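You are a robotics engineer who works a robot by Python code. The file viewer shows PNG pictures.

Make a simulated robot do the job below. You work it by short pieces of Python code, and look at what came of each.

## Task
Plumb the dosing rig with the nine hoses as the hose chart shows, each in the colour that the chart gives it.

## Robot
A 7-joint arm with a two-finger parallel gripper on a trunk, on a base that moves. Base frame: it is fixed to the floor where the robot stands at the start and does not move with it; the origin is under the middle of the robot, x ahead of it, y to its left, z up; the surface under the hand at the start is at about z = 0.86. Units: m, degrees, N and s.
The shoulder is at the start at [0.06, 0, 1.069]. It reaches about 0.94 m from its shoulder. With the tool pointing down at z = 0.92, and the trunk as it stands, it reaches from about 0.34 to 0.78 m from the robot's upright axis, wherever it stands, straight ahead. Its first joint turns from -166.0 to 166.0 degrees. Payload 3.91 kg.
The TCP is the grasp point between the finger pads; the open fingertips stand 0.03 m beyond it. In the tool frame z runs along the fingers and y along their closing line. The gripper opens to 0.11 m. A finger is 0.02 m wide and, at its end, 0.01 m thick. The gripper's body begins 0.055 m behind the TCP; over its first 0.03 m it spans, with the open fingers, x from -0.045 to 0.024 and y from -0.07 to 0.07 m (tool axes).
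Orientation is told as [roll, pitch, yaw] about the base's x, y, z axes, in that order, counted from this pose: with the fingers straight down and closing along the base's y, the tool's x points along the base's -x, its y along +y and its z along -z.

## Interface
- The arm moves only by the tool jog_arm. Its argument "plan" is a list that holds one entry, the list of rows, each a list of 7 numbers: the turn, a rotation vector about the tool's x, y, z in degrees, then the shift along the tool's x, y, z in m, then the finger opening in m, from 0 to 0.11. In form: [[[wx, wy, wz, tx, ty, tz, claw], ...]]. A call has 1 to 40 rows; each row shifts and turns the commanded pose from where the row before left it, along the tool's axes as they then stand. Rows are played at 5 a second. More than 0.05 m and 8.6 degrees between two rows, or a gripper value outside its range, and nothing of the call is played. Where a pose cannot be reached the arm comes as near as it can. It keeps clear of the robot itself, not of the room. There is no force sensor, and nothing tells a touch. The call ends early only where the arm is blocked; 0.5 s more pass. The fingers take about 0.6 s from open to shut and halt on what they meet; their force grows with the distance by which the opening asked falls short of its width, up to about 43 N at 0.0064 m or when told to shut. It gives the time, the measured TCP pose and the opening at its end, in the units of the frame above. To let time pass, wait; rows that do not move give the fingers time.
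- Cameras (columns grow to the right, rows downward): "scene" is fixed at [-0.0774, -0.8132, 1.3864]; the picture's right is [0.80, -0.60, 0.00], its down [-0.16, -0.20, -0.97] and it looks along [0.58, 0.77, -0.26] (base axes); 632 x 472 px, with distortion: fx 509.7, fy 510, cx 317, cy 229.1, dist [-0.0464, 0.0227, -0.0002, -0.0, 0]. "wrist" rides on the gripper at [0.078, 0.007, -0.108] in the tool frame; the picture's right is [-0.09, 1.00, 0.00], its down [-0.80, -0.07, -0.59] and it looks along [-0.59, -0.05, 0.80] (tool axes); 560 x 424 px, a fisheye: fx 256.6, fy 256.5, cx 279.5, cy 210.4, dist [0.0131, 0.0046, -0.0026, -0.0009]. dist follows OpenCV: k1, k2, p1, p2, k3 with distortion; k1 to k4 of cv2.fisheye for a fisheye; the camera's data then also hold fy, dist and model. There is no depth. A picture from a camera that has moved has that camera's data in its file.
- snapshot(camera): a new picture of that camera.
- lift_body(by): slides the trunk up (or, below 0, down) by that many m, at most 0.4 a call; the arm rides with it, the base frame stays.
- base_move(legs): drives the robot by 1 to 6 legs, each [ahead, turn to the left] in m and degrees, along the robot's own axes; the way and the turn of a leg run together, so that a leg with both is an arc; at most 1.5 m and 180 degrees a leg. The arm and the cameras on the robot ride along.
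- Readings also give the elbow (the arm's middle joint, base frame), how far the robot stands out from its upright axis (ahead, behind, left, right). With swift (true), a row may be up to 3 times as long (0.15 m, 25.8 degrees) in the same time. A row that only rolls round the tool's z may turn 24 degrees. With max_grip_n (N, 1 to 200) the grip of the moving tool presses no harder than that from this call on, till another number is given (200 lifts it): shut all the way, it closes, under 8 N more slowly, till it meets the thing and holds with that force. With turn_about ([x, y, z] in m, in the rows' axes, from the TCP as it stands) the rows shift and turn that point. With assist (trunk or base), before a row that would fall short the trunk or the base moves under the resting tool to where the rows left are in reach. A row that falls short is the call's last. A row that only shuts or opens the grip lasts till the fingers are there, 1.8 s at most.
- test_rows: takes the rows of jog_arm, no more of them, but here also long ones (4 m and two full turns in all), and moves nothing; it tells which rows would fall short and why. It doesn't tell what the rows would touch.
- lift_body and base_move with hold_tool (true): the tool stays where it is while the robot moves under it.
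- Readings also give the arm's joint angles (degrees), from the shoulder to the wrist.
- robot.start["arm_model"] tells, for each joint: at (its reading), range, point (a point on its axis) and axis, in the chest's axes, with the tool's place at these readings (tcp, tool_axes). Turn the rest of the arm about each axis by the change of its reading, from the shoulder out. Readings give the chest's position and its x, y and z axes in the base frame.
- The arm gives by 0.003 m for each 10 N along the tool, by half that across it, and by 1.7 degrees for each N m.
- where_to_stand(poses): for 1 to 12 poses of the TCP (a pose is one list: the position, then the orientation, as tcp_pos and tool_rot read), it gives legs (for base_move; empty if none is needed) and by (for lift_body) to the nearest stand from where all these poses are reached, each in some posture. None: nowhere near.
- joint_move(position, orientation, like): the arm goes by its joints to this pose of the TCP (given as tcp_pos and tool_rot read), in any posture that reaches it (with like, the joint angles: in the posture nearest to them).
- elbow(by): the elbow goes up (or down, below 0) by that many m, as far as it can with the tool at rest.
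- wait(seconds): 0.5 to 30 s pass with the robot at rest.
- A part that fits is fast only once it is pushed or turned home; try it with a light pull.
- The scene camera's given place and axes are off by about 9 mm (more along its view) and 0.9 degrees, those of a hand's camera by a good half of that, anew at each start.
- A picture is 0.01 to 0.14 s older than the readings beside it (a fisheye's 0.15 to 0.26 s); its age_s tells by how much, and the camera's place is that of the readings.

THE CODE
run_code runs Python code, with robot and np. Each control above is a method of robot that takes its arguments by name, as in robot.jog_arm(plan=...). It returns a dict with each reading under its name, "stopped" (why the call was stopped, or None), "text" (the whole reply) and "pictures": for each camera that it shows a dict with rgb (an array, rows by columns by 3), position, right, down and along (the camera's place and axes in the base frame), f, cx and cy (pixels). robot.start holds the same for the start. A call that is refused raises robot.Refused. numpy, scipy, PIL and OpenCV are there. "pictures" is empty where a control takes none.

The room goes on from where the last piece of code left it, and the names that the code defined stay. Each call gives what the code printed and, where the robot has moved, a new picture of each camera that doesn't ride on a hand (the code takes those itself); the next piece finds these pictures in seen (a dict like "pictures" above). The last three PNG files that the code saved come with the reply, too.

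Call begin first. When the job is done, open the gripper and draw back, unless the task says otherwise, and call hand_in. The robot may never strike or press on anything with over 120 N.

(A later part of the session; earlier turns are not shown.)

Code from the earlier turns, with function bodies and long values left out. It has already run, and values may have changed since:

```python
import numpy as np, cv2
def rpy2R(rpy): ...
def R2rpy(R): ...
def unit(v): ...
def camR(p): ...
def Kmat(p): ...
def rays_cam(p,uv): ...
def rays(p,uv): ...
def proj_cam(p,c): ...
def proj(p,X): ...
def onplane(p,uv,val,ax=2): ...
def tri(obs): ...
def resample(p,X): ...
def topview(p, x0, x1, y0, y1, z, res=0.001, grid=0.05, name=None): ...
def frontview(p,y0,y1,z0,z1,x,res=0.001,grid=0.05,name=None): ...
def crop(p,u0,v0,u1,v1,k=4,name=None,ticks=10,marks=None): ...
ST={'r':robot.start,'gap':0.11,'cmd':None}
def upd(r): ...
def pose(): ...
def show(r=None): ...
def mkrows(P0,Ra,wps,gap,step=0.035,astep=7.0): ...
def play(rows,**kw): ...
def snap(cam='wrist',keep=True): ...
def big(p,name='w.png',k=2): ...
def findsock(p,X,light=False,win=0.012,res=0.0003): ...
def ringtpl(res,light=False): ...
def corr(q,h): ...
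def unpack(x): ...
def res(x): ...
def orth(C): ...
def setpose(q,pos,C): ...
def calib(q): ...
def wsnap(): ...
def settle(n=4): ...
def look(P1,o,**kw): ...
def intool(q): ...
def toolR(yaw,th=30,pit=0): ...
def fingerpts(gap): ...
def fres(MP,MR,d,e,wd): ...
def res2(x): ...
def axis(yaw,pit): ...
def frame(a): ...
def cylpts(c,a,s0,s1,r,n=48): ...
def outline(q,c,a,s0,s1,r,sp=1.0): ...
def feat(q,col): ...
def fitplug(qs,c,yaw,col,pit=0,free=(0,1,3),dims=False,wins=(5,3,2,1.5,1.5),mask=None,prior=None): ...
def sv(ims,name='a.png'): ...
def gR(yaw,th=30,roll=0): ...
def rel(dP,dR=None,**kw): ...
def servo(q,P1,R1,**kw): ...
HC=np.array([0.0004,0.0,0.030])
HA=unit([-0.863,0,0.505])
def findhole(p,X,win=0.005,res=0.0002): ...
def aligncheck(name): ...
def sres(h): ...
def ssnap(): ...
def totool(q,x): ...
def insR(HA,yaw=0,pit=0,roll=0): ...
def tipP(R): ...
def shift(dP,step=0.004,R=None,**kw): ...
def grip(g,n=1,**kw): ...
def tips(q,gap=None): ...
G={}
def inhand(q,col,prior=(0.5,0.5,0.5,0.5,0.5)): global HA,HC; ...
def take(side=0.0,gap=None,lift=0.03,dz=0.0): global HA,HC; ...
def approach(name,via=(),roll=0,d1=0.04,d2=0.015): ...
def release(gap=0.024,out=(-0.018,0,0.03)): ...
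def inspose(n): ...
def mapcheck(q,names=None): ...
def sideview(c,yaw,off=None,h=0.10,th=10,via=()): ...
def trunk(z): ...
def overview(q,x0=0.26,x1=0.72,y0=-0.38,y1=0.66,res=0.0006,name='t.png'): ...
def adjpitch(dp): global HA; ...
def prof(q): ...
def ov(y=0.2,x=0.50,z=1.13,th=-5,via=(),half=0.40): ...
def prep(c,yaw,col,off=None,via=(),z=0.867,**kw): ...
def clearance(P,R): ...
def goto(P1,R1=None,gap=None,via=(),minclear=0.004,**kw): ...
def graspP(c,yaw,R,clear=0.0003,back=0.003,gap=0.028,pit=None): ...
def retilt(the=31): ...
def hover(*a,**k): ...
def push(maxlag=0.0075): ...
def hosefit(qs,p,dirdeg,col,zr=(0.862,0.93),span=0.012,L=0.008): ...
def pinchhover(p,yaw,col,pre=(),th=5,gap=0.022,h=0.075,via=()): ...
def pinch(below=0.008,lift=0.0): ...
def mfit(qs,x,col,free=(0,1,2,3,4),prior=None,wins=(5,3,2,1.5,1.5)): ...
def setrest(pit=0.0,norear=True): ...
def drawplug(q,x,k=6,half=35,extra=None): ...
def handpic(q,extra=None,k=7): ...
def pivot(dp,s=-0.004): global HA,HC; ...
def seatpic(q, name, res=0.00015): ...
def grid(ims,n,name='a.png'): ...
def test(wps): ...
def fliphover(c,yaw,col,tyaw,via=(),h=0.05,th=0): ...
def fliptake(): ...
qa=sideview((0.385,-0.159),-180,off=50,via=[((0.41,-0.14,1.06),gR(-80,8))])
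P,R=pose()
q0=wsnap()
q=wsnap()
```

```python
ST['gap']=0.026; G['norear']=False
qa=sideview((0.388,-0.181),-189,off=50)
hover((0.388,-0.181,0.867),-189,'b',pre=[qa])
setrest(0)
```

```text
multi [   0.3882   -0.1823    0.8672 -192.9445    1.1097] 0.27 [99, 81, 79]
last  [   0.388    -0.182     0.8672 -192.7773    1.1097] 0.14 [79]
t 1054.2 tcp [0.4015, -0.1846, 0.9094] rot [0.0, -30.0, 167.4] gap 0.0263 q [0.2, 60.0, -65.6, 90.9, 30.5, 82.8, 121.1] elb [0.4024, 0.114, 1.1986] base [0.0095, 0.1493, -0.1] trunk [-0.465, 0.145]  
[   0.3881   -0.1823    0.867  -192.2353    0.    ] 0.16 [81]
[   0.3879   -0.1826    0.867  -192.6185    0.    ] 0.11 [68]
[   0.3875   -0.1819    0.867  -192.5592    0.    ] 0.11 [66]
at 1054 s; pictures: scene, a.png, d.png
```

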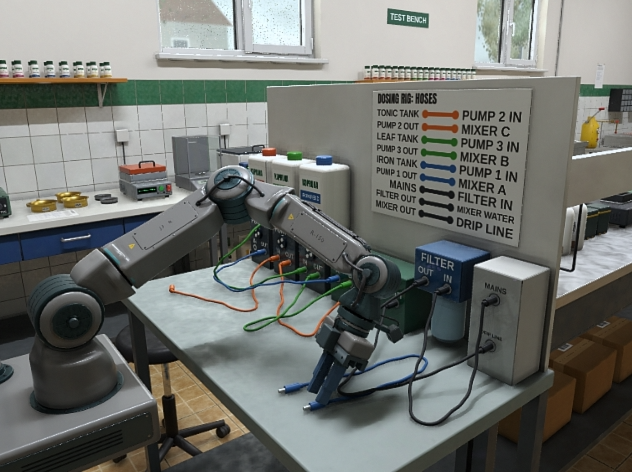

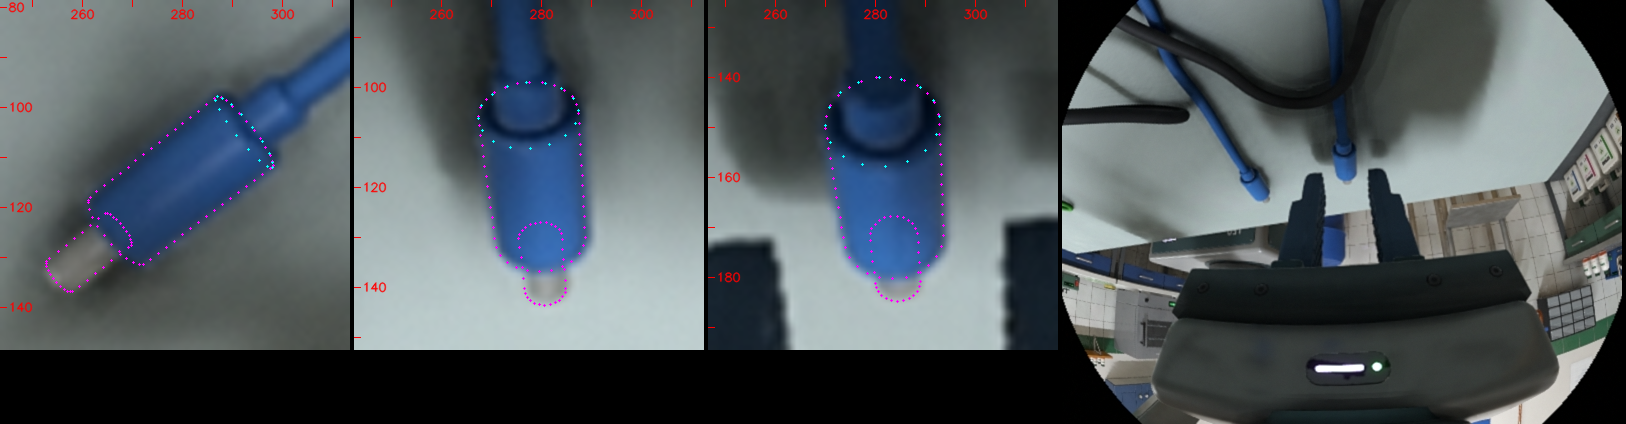

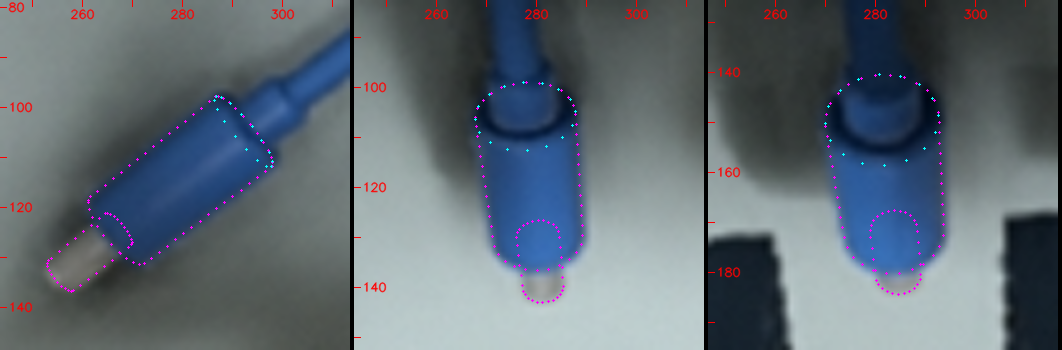

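```python
take(lift=0.015)
print(test([((0.32,-0.17,0.94),gR(-185,30)),((0.27,-0.16,1.02),gR(-175,30)),((0.27,-0.14,1.15),gR(-150,30))]))
```

```text
down: off by [ 1.  -0.6  0.1]
x3 [   0.3877   -0.183     0.867  -192.6364    0.    ] 0.09 [61]
in tool [-0.0002  0.0007  0.0283] [-0.8661 -0.0026  0.4998]
t 1057.9 tcp [0.4019, -0.1869, 0.9054] rot [0.1, -30.0, 167.1] gap 0.0134 q [0.2, 60.8, -66.1, 90.9, 31.4, 83.0, 120.8] elb [0.405, 0.1136, 1.1896] base [0.0095, 0.1493, -0.1] trunk [-0.465, 0.145]  
in hand change mm [-0.   0.  -0.1] pitch -0.4 0.12 [19]
every row is in reach
at 1058 s; pictures: scene, a.png
```

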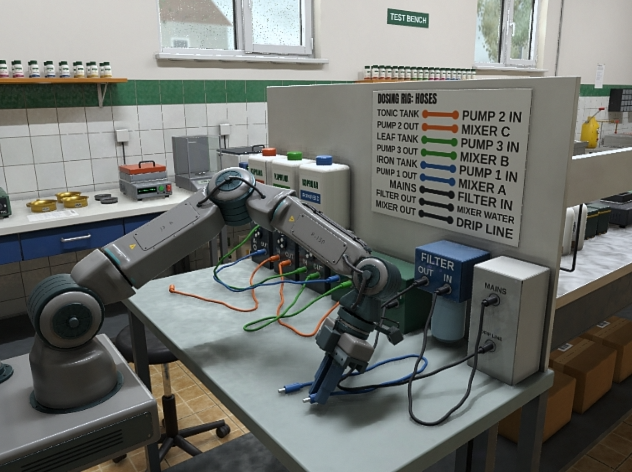

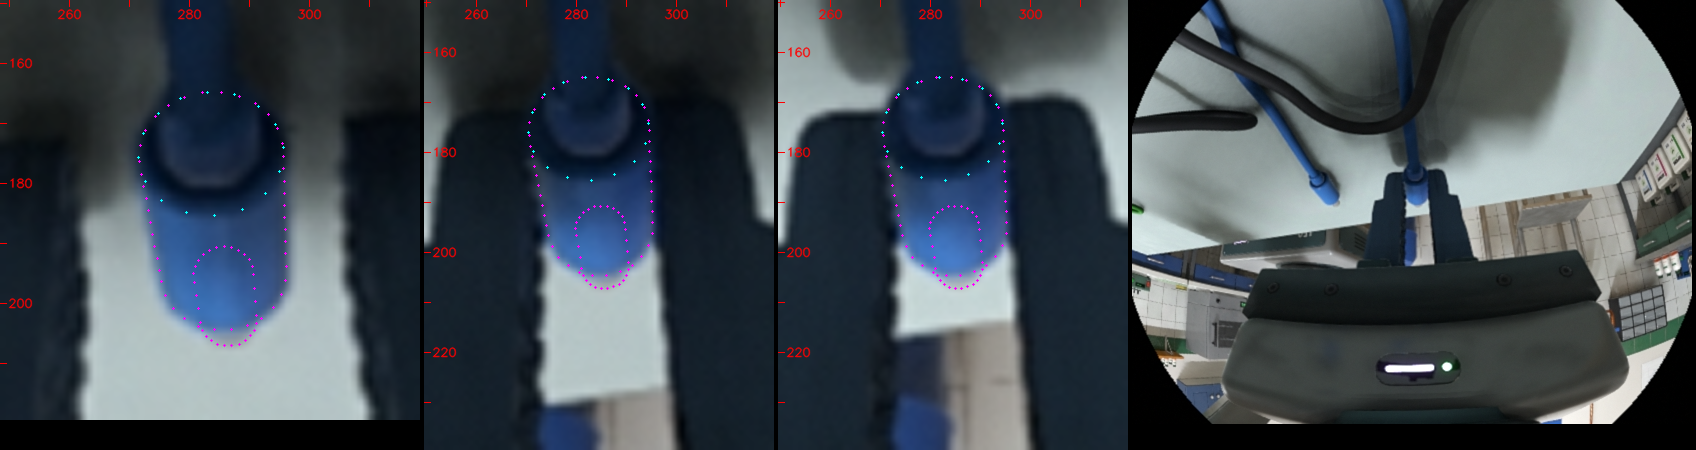

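```python
goto((0.33,-0.175,0.945),gR(-188,30),step=0.015,fix=0)
goto((0.30,-0.165,1.03),gR(-175,30),step=0.02,fix=0); settle(); s1=ssnap()
goto((0.30,-0.15,1.14),gR(-150,30),step=0.02,fix=0); settle(); show()
q=wsnap(); sv([q['rgb'],handpic(q,k=5)]); s=ssnap(); crop(s1,200,220,520,460,3,'c.png'); crop(s,200,220,520,460,3,'b.png')
```

```text
t 1065.1 tcp [0.2985, -0.1492, 1.1394] rot [-0.1, -29.8, -150.1] gap 0.0134 q [-34.1, 29.4, -95.0, 105.7, -0.7, 76.3, 88.7] elb [0.241, 0.2198, 1.3502] base [0.0095, 0.1493, -0.1] trunk [-0.465, 0.145]
at 1067 s; pictures: scene, a.png, c.png, b.png
```

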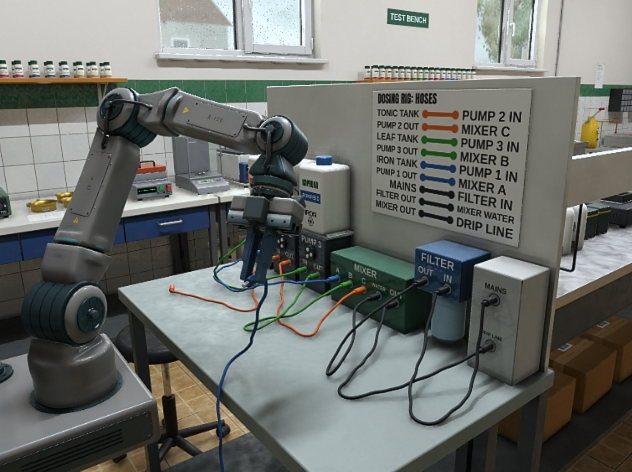

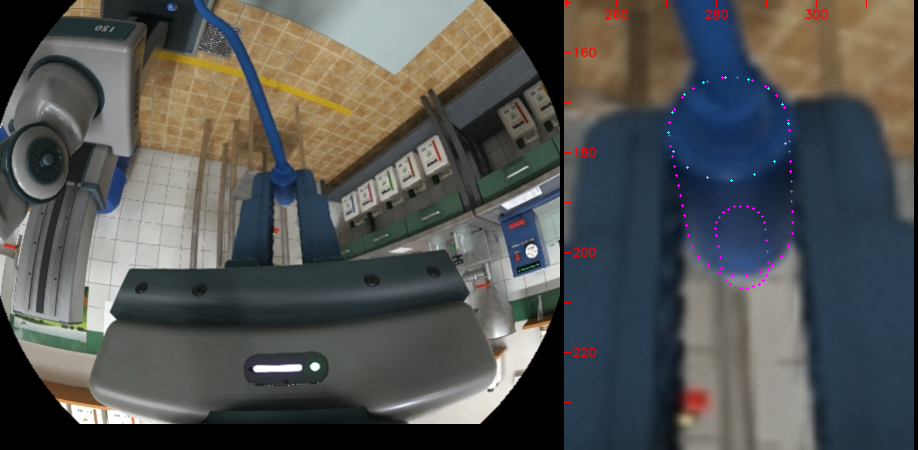

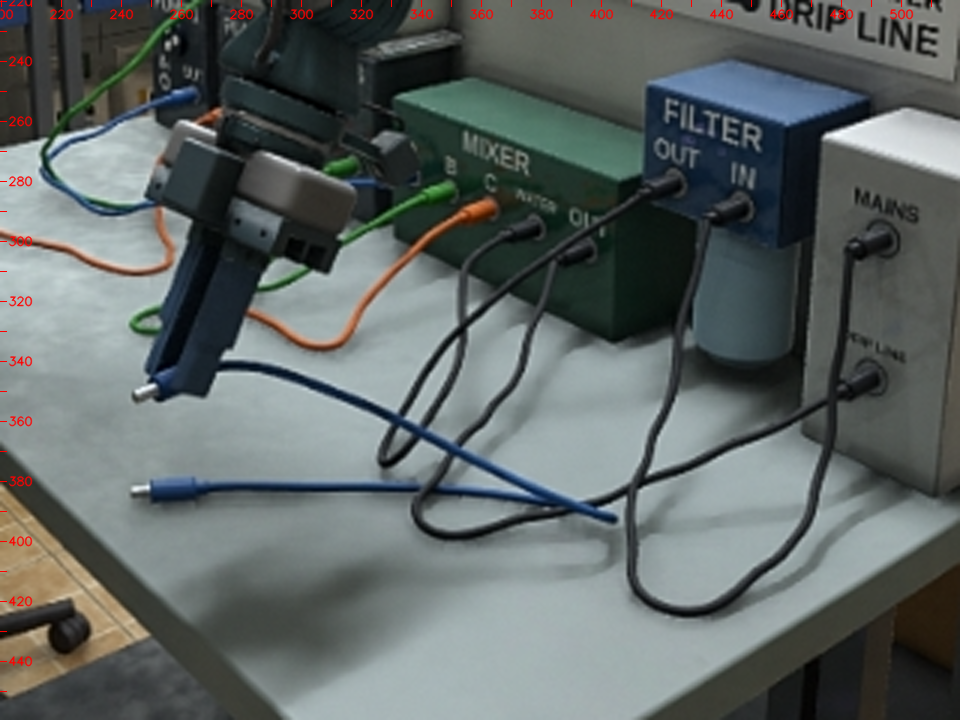

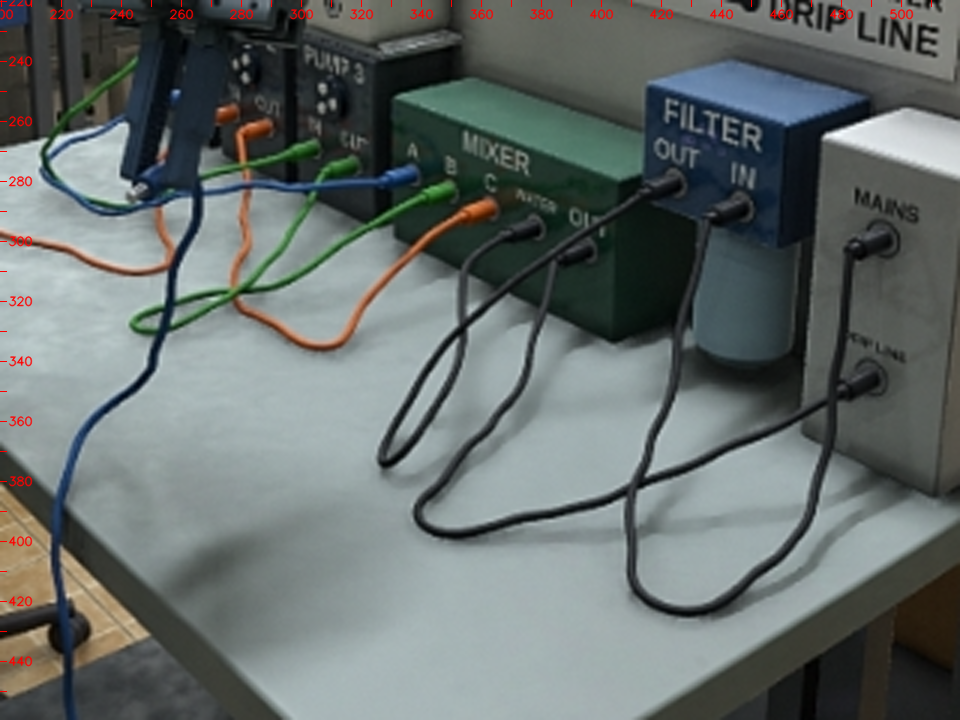

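```python
trunk(1.10)
W=[((0.29,-0.15,1.30),gR(-120,32)),((0.31,-0.15,1.47),gR(-80,38)),((0.42,-0.05,1.50),gR(-35,40)),((0.45,0.12,1.50),gR(0,40))]
print(test(W))
```

```text
every row is in reach
at 1071 s; pictures: scene
```

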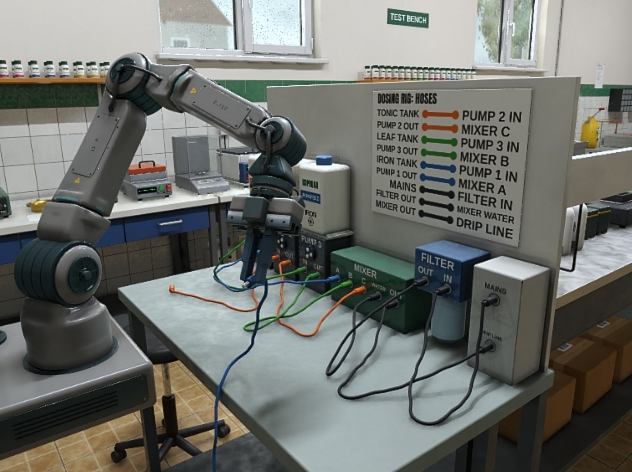

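```python
goto(*W[1],via=W[:1],step=0.025,fix=0); settle(); s1=ssnap()
goto(*W[3],via=W[2:3],step=0.02,fix=0); upd(robot.wait(seconds=2)); show()
q=wsnap(); sv([q['rgb'],handpic(q,k=5),s1['rgb']])
```

```text
t 1083.5 tcp [0.4509, 0.1207, 1.5015] rot [0.5, -39.8, -0.3] gap 0.0134 q [-105.4, 20.8, -140.6, 77.9, 33.9, 82.4, -26.6] elb [0.0625, 0.2585, 1.4634] base [0.0095, 0.1493, -0.1] trunk [-0.543, 0.067]
at 1084 s; pictures: scene, a.png
```

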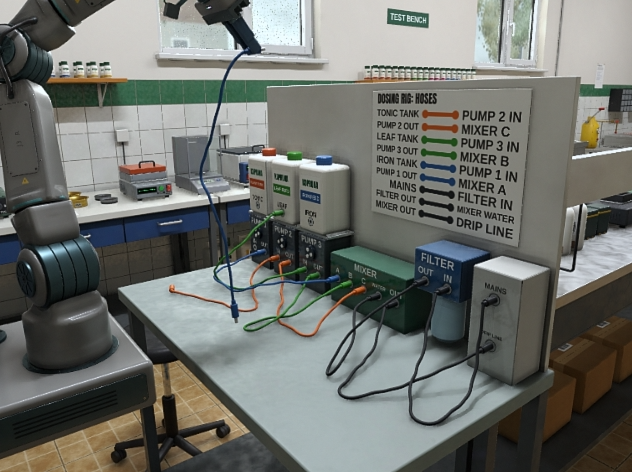

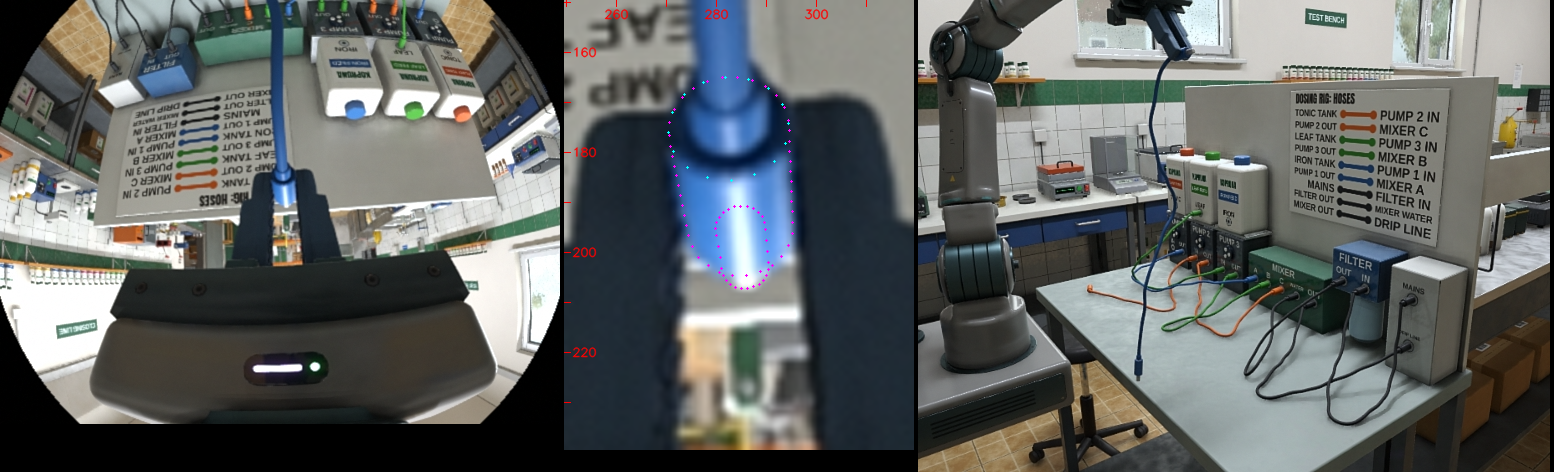

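```python
s=ssnap(); crop(s,200,270,280,340,8,'a.png')
X=np.array([[x,y,z] for x in np.arange(0.3,0.5,0.002) for y in np.arange(0.05,0.2,0.01) for z in np.arange(0.86,0.96,0.002)])
uv=proj(s,X); e=np.hypot(uv[:,0]-236,uv[:,1]-322)
for y in (0.09,0.12,0.15):
    m=np.abs(X[:,1]-y)<0.001; print(X[m][e[m].argmin()],e[m].min())
W=[((0.43,0.20,1.50),gR(0,40)),((0.43,0.22,1.46),gR(0,40)),((0.44,0.30,1.42),gR(0,38)),((0.47,0.44,1.32),gR(10,34)),((0.53,0.57,1.20),gR(10,30)),((0.59,0.595,1.07),gR(5,30)),((0.62,0.59,0.98),gR(0,30)),((0.69,0.583,0.94),gR(0,30))]
print(test(W))
```

```text
[0.38  0.09  0.926] 0.08203774496663997
[0.396 0.12  0.91 ] 0.20291721135293903
[0.412 0.15  0.894] 0.4669267383516142
every row is in reach
at 1087 s; pictures: scene, a.png
```

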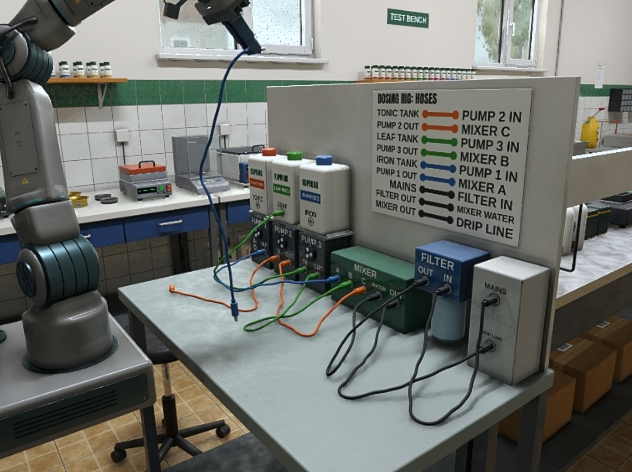

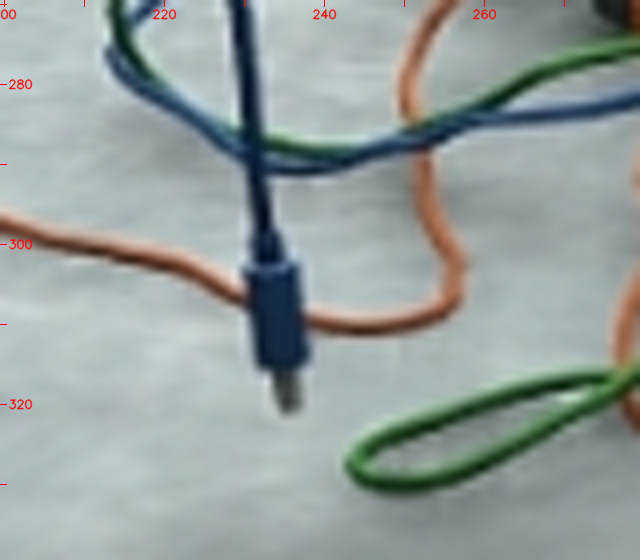

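```python
goto((0.425,0.20,1.49),gR(0,40),step=0.012,fix=0); upd(robot.wait(seconds=1.5))
goto((0.44,0.30,1.405),gR(0,38),via=[((0.425,0.205,1.455),gR(0,40)),((0.43,0.245,1.425),gR(0,40))],step=0.012,fix=0); settle(); s1=ssnap(); show()
goto((0.53,0.57,1.19),gR(10,30),via=[((0.47,0.44,1.31),gR(10,34))],step=0.02,fix=0); settle(); show()
s=ssnap(); crop(s1,110,200,330,380,4,'a.png'); crop(s,110,200,330,380,4,'b.png')
```

```text
t 1096.2 tcp [0.4394, 0.2991, 1.4051] rot [-0.5, -38.1, 0.6] gap 0.0134 q [-108.9, 42.4, -133.7, 94.9, 44.2, 77.5, -18.6] elb [0.0138, 0.3811, 1.3937] base [0.0095, 0.1493, -0.1] trunk [-0.543, 0.067]  
t 1102.0 tcp [0.5309, 0.5713, 1.1908] rot [0.3, -29.9, 9.7] gap 0.0134 q [-91.9, 58.6, -94.0, 80.5, 60.8, 68.4, -2.1] elb [0.095, 0.476, 1.2993] base [0.0095, 0.1493, -0.1] trunk [-0.543, 0.067]
at 1103 s; pictures: scene, a.png, b.png
```

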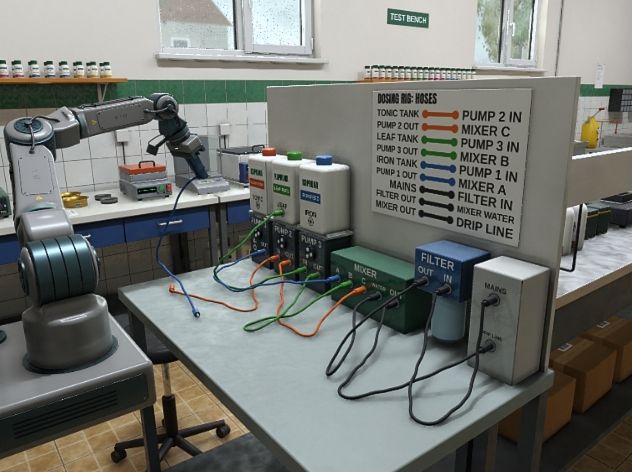

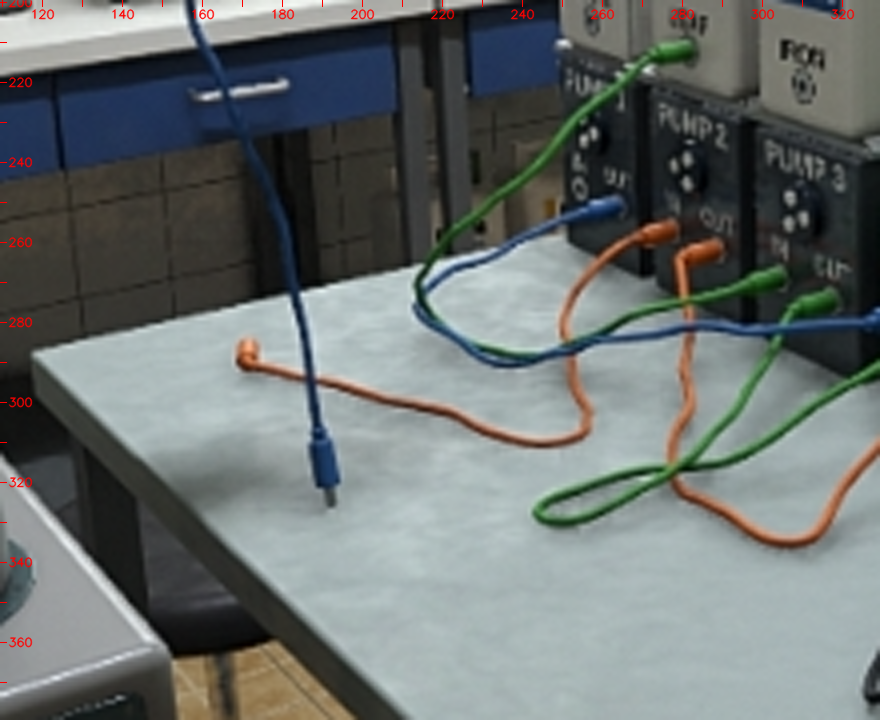

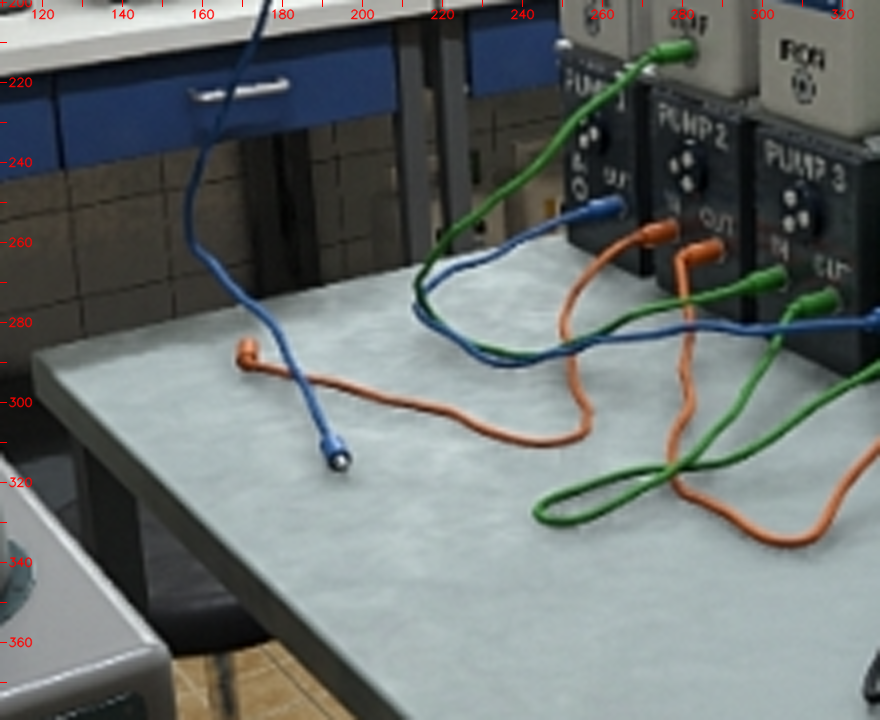

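```python
trunk(0.97); show()
r=upd(robot.elbow(by=0.15)); print(r['stopped']); show()
goto((0.61,0.59,0.99),gR(0,30),via=[((0.58,0.595,1.08),gR(5,30))],step=0.02,fix=0); settle(); show()
q=wsnap(); sv([q['rgb'],handpic(q,k=5)]); s=ssnap(); crop(s,110,200,330,380,4,'b.png')
```

```text
t 1109.2 tcp [0.5312, 0.5714, 1.1898] rot [0.3, -29.9, 9.6] gap 0.0134 q [-83.6, 52.2, -97.7, 59.0, 56.7, 84.1, 5.0] elb [0.1338, 0.4387, 1.2089] base [0.0095, 0.1493, -0.1] trunk [-0.415, 0.195]  
None
t 1111.8 tcp [0.5309, 0.5713, 1.1898] rot [0.3, -29.9, 9.6] gap 0.0134 q [-62.4, 27.1, -25.1, 58.7, -4.4, 70.6, 33.0] elb [0.1745, 0.3213, 1.2901] base [0.0095, 0.1493, -0.1] trunk [-0.415, 0.195]  
t 1116.7 tcp [0.6095, 0.5902, 0.9907] rot [0.0, -30.1, 0.0] gap 0.0134 q [-59.1, 43.0, -26.0, 66.0, -3.2, 51.2, 44.4] elb [0.2262, 0.3843, 1.2246] base [0.0095, 0.1493, -0.1] trunk [-0.415, 0.195]
at 1117 s; pictures: scene, a.png, b.png
```

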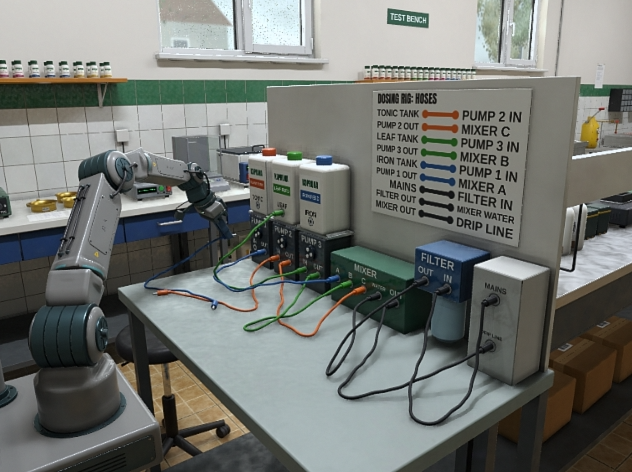

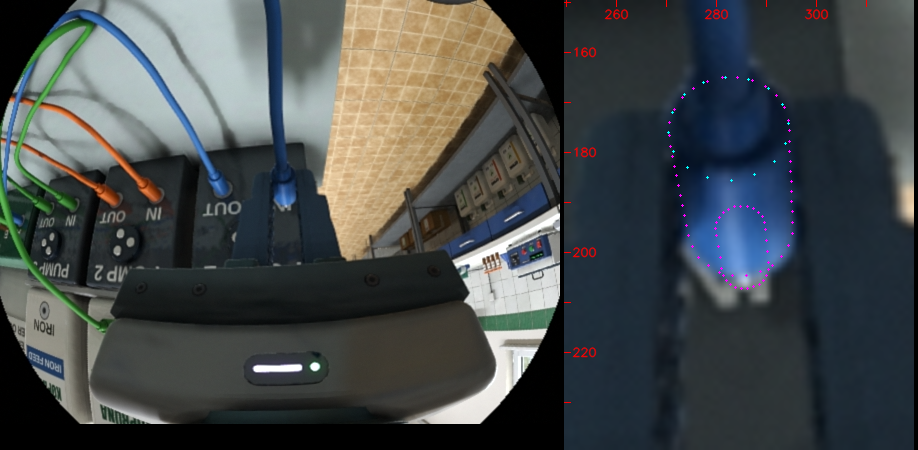

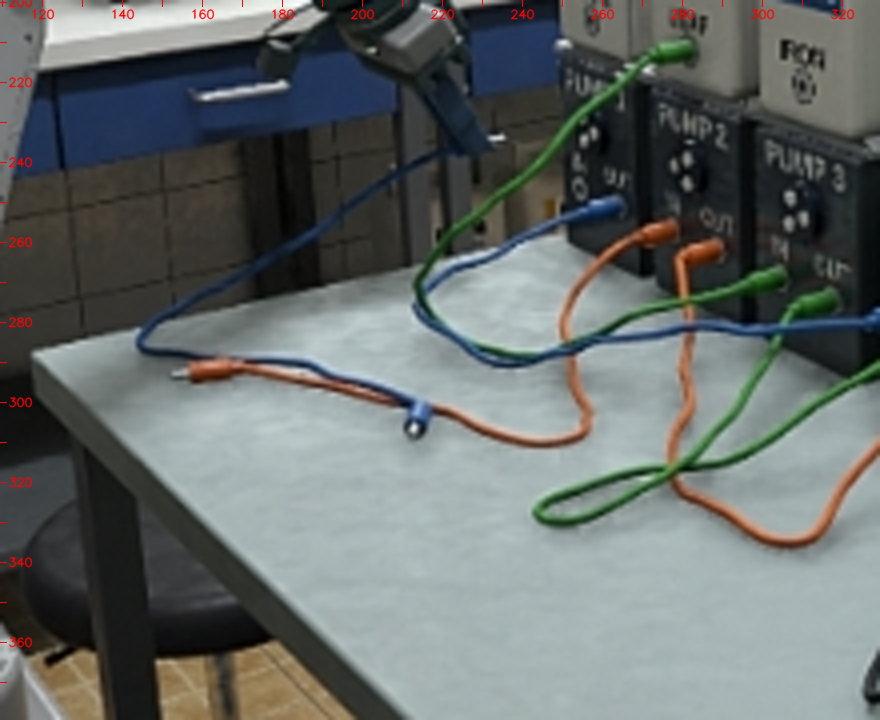

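```python
approach('P1IN',d1=0.04,d2=0.022)
s=ssnap(); crop(s,110,200,330,380,4,'a.png')
```

```text
P1IN hole-map [0. 0. 0.] score 0.97 hole-tip [38.7 -0.4  1.2] axis yaw 0.1 pitch 0.1
P1IN hole-map [0.  0.2 0.4] score 0.96 hole-tip [21.7  0.6  0.3] axis yaw -0.0 pitch 0.1
t 1119.9 tcp [0.6526, 0.5834, 0.9376] rot [0.0, -30.1, 0.0] gap 0.0134 q [-53.9, 49.6, -24.1, 61.9, -1.7, 47.7, 42.4] elb [0.2663, 0.3917, 1.1914] base [0.0095, 0.1493, -0.1] trunk [-0.415, 0.195]  
in hand change mm [-0.1  0.   0.9] pitch 1.2 0.95 [17]
at 1120 s; pictures: scene, b.png, a.png
```

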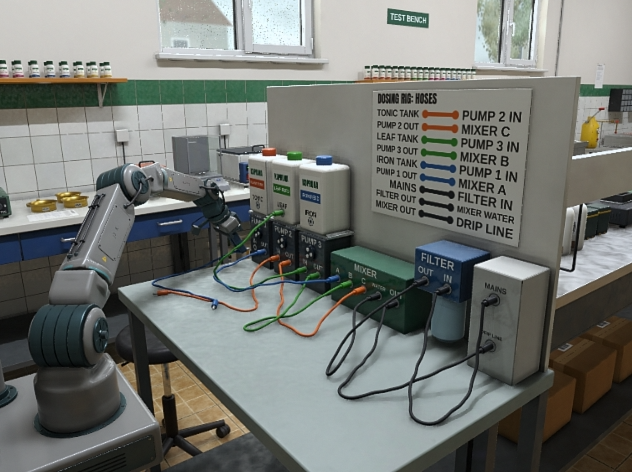

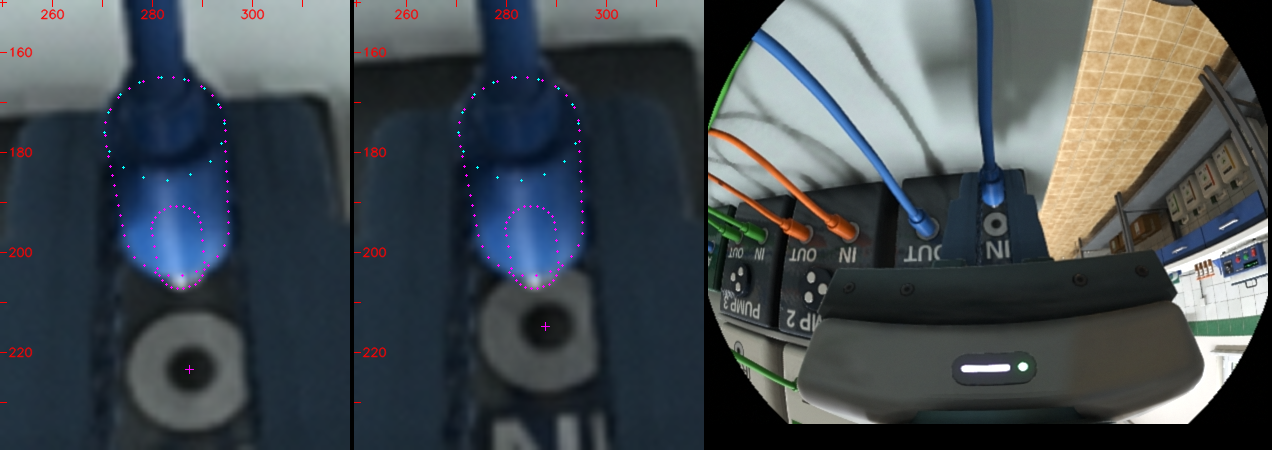

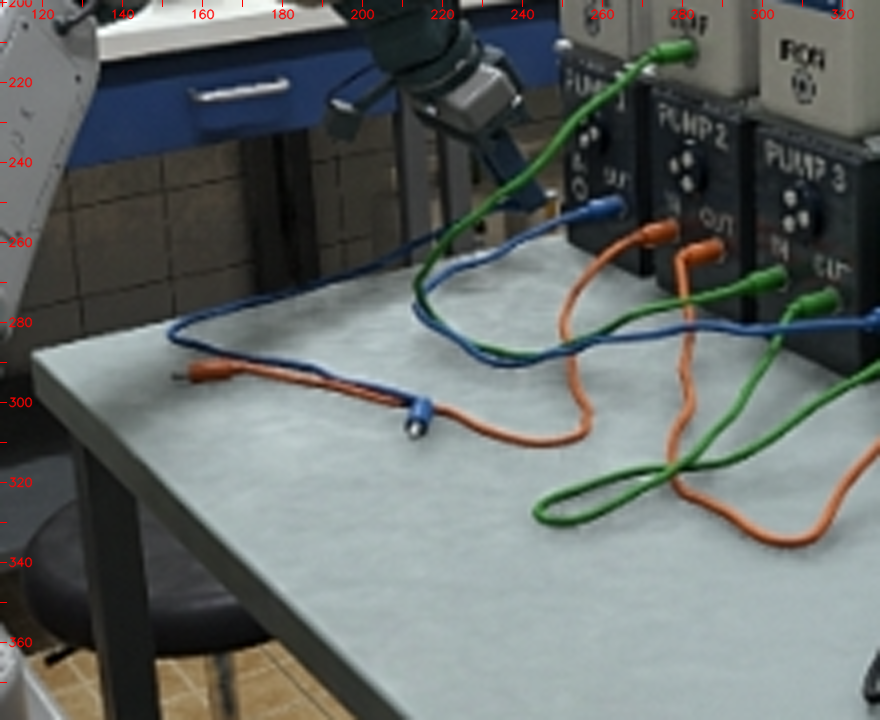

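```python
G['d'][2]-=0.0004
ok=push()
if ok:
    release()
    goto((0.50,0.58,1.08),gR(0,20),via=[((0.60,0.585,1.02),gR(0,28))],fix=0)
    ST['gap']=0.11
    goto((0.42,0.45,1.07),gR(0,0),fix=0); settle(); qo=wsnap()
    topview(qo,0.28,0.64,0.16,0.66,0.867,res=0.0004,grid=0.02,name='t.png')
    s=ssnap(); crop(s,130,200,330,350,5,'b.png')
show()
```

```text
cmd 5.0 depth 2.0 lag [ 3.   0.6 -0.7] [-0.1, -30.0, 0.0] 0.0134 
 cmd 16.5 depth 11.8 lag [ 4.7 -0.3 -1.7] [-0.1, -29.6, 0.0] 0.0134 
 cmd 18.5 depth 11.9 lag [ 6.6 -0.9 -1.1] [-0.1, -29.6, -0.1] 0.0134 
 cmd 9.9 depth 12.0 lag [-2.1  1.  -0.7] [0.3, -30.4, 0.1] 0.0134 
 cmd 11.9 depth 12.0 lag [-0.1  0.9 -0.8] [0.1, -30.3, 0.1] 0.0134 
HOME
seated: centre off mm [ 5.4 -0.   0. ] 0.39 [60]
t 1134.5 tcp [0.4207, 0.4482, 1.0703] rot [-0.2, 0.1, 0.1] gap 0.11 q [-57.6, 12.9, -20.6, 93.3, 4.6, 74.8, 36.1] elb [0.1433, 0.2411, 1.33] base [0.0095, 0.1493, -0.1] trunk [-0.415, 0.195]
at 1134 s; pictures: scene, c.png, t.png, b.png
```

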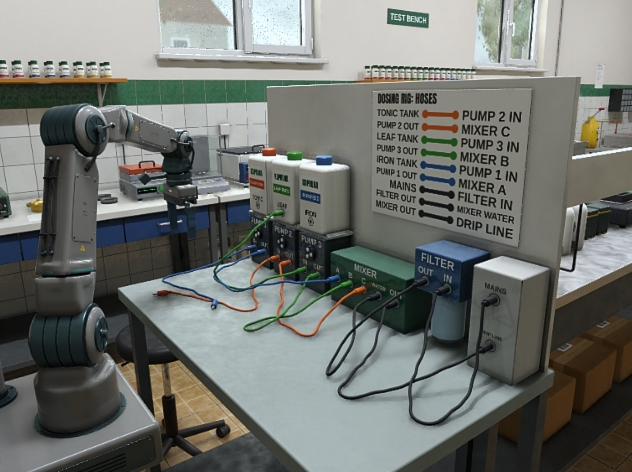

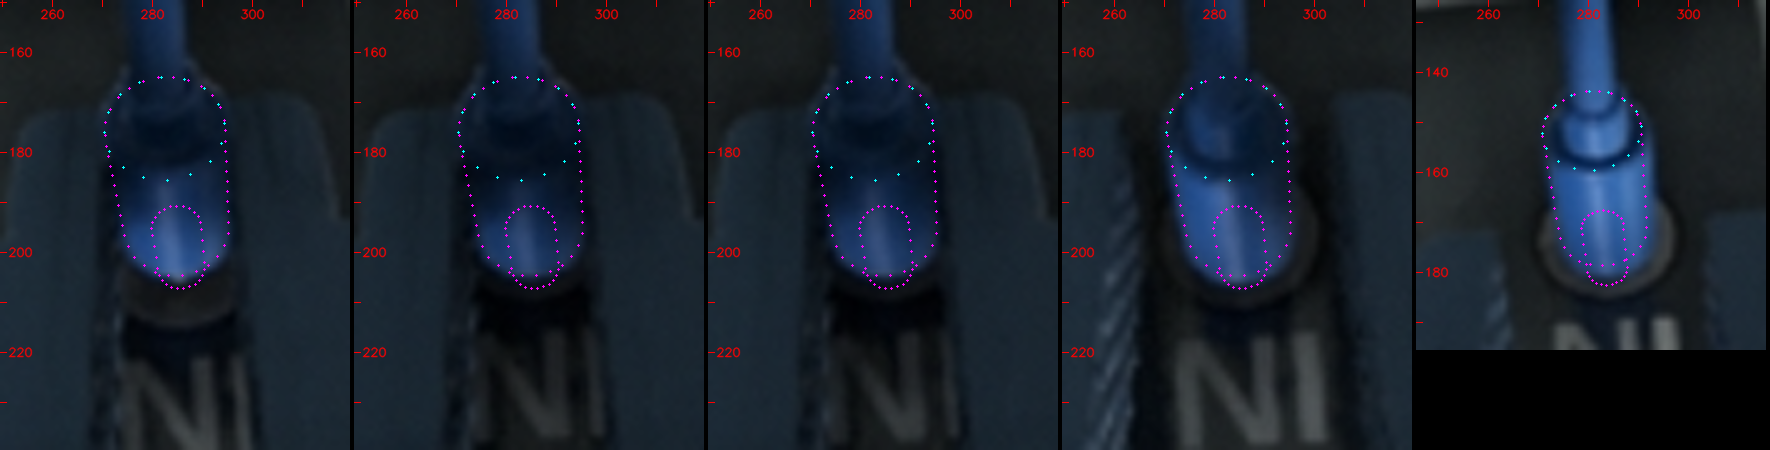

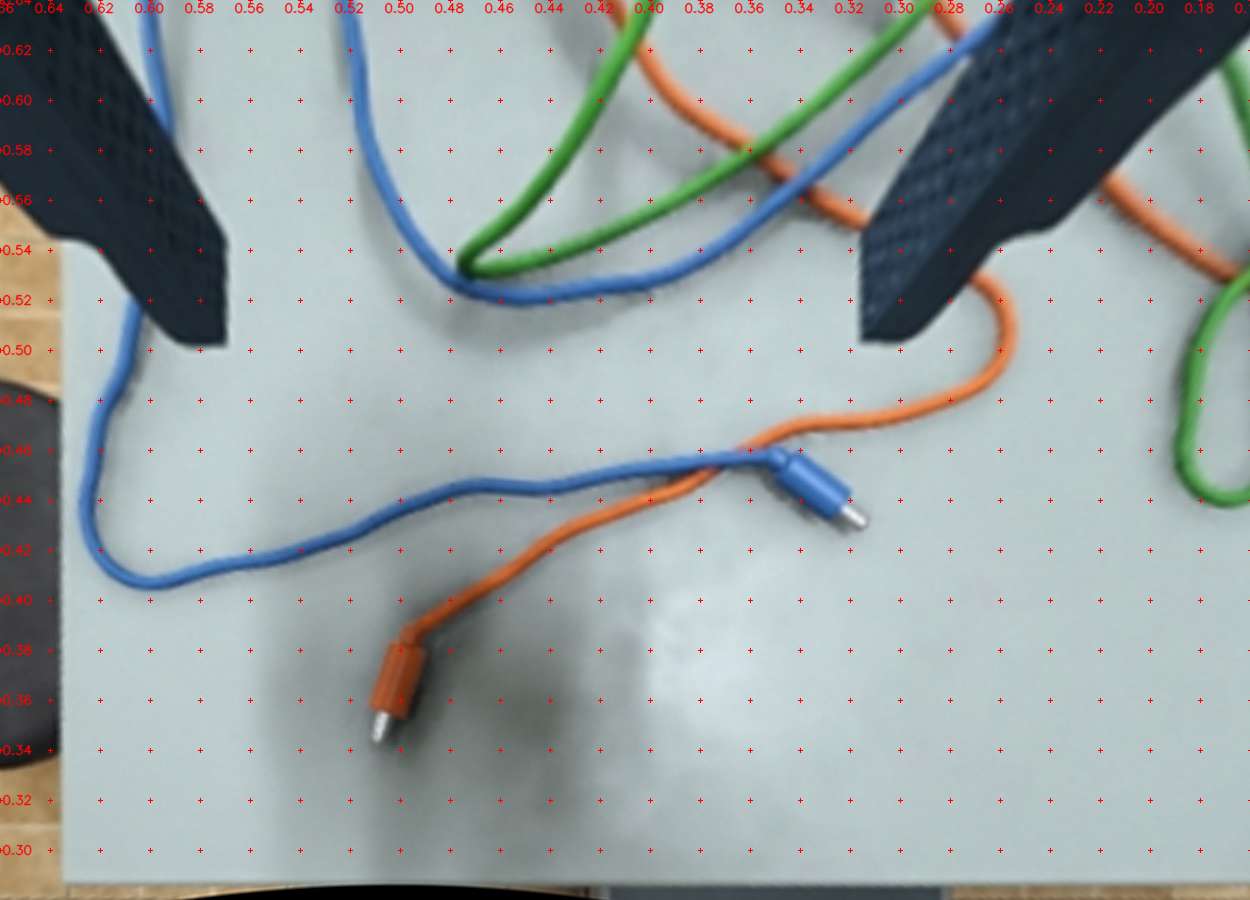

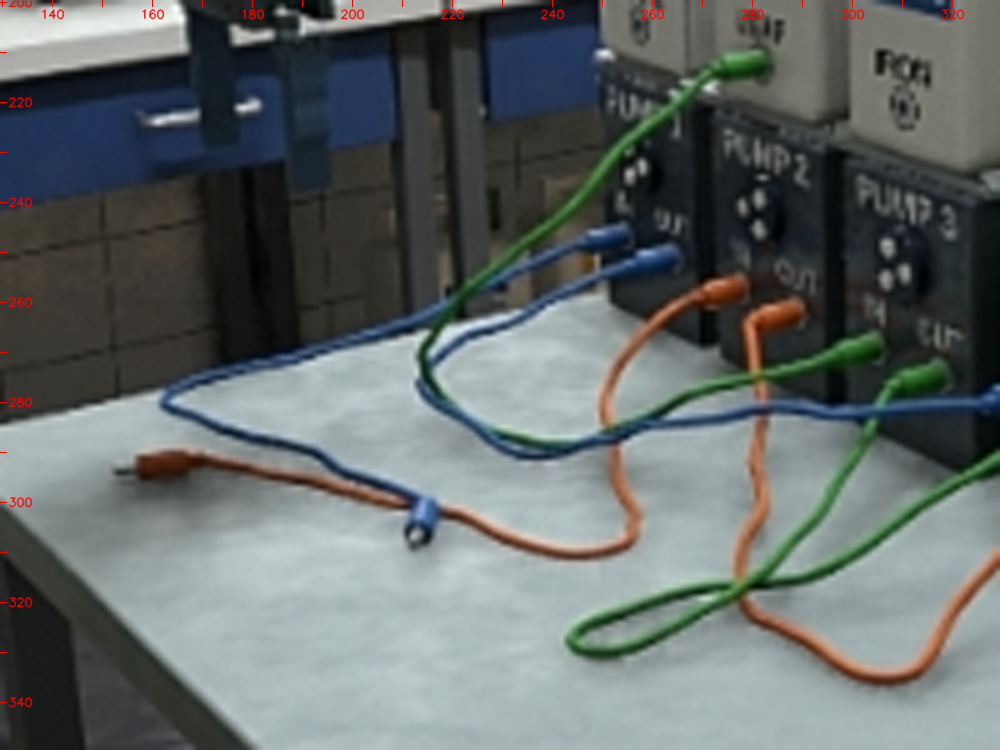

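```python
ST['gap']=0.026; G['norear']=False
print(test([((0.43,0.34,1.03),gR(-30,5)),((0.447,0.322,0.96),gR(-78,10)),((0.455,0.345,0.95),gR(-128,30)),((0.455,0.345,0.89),gR(-128,30))]))
qa=sideview((0.445,0.334),-128,off=50,via=[((0.43,0.34,1.03),gR(-30,5))])
topview(qa,0.39,0.51,0.27,0.42,0.867,res=0.0002,grid=0.02,name='t.png')
hover((0.445,0.334,0.867),-128,'b',pre=[qa],gap=0.022)
setrest(0)
```

```text
every row is in reach
multi [   0.4455    0.3361    0.8672 -125.7256   -1.0279] 0.23 [95, 81, 57]
last  [   0.4447    0.3342    0.8672 -125.6843   -1.0279] 0.09 [62]
t 1142.1 tcp [0.4548, 0.3473, 0.9103] rot [0.1, -30.1, -126.2] gap 0.022 q [-62.0, 38.4, -42.3, 96.7, 8.8, 79.9, 143.2] elb [0.2094, 0.3635, 1.2518] base [0.0095, 0.1493, -0.1] trunk [-0.415, 0.195]  
[   0.4454    0.3361    0.867  -126.7337    0.    ] 0.1 [75]
[   0.4454    0.3362    0.867  -125.51      0.    ] 0.19 [64]
[   0.4447    0.3343    0.867  -125.3866    0.    ] 0.08 [57]
at 1142 s; pictures: scene, t.png, a.png, d.png
```

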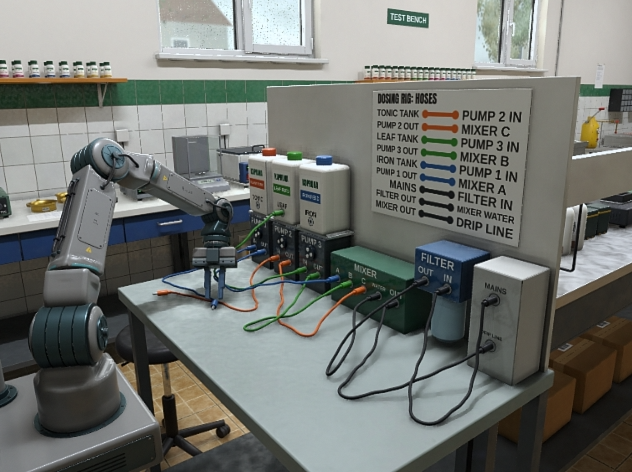

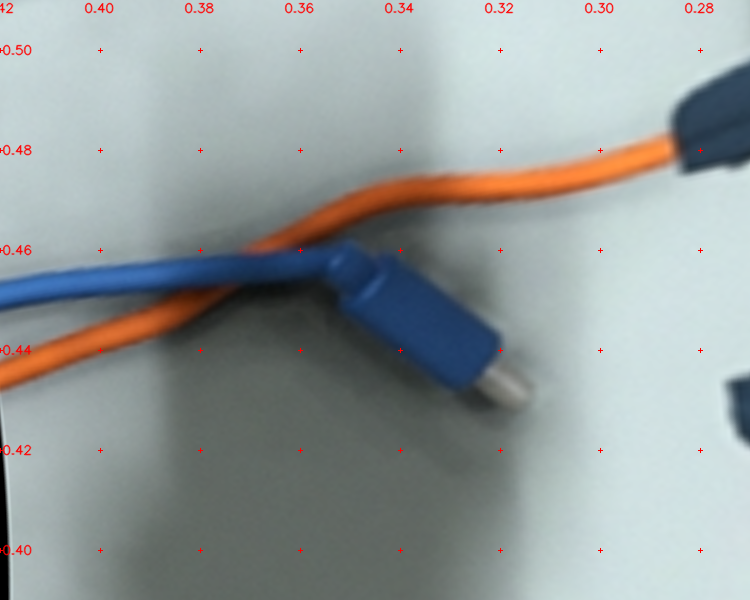

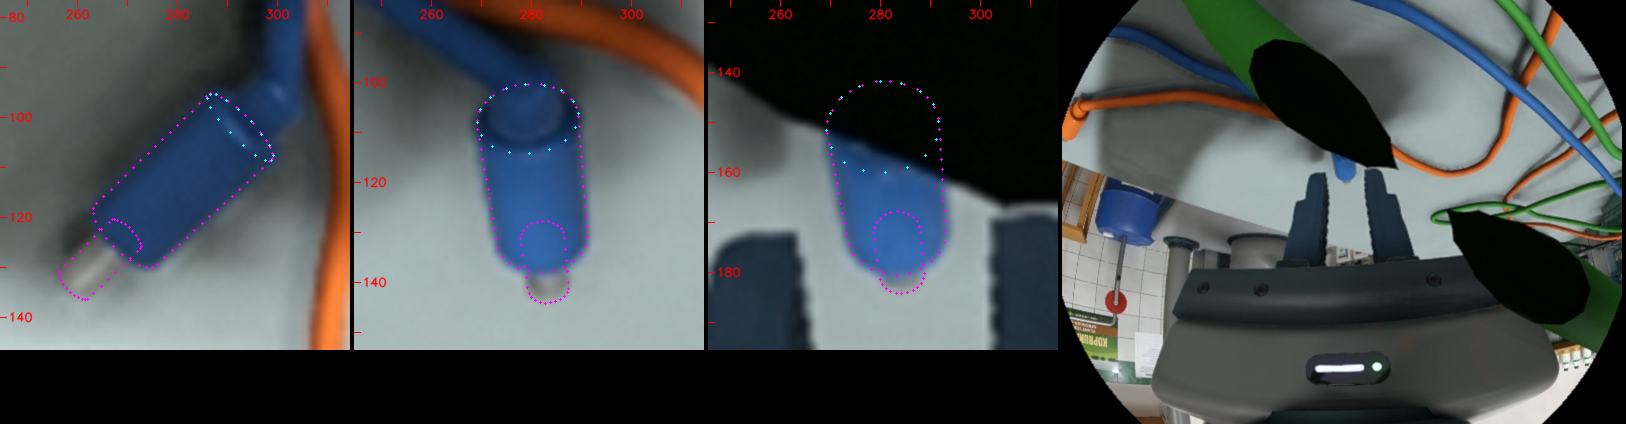

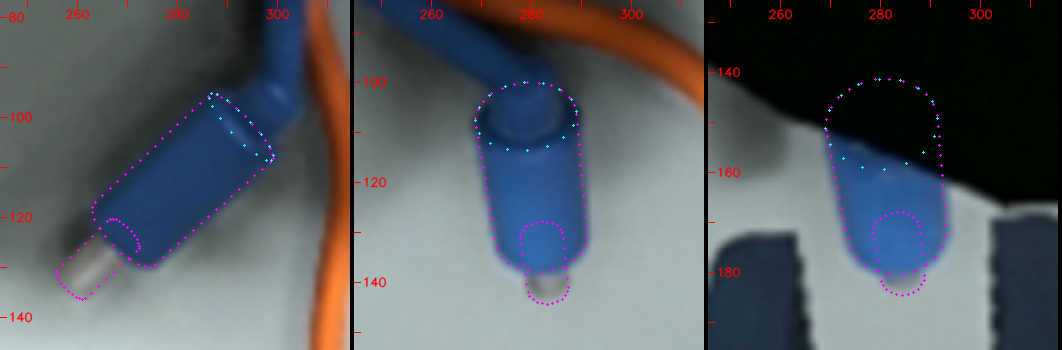

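```python
xkeep=G['x'].copy()
take(side=-0.0015,lift=0.06)
print(HC,HA)
```

```text
down: off by [-0.1  0.7 -0.1]
x3 [   0.4444    0.3358    0.867  -126.4356    0.    ] 0.09 [59]
in tool [0.0008 0.001  0.0275] [-0.8638 -0.0129  0.5037]
t 1146.6 tcp [0.452, 0.3449, 0.951] rot [0.0, -30.0, -125.5] gap 0.0132 q [-63.1, 34.5, -43.6, 95.2, 6.4, 84.2, 143.0] elb [0.195, 0.3482, 1.2674] base [0.0095, 0.1493, -0.1] trunk [-0.415, 0.195]  
in hand change mm [0.2 0.  0.4] pitch -0.0 0.09 [18]
[0.0008 0.     0.0275] [-0.8639 -0.      0.5037]
at 1147 s; pictures: scene, a.png
```

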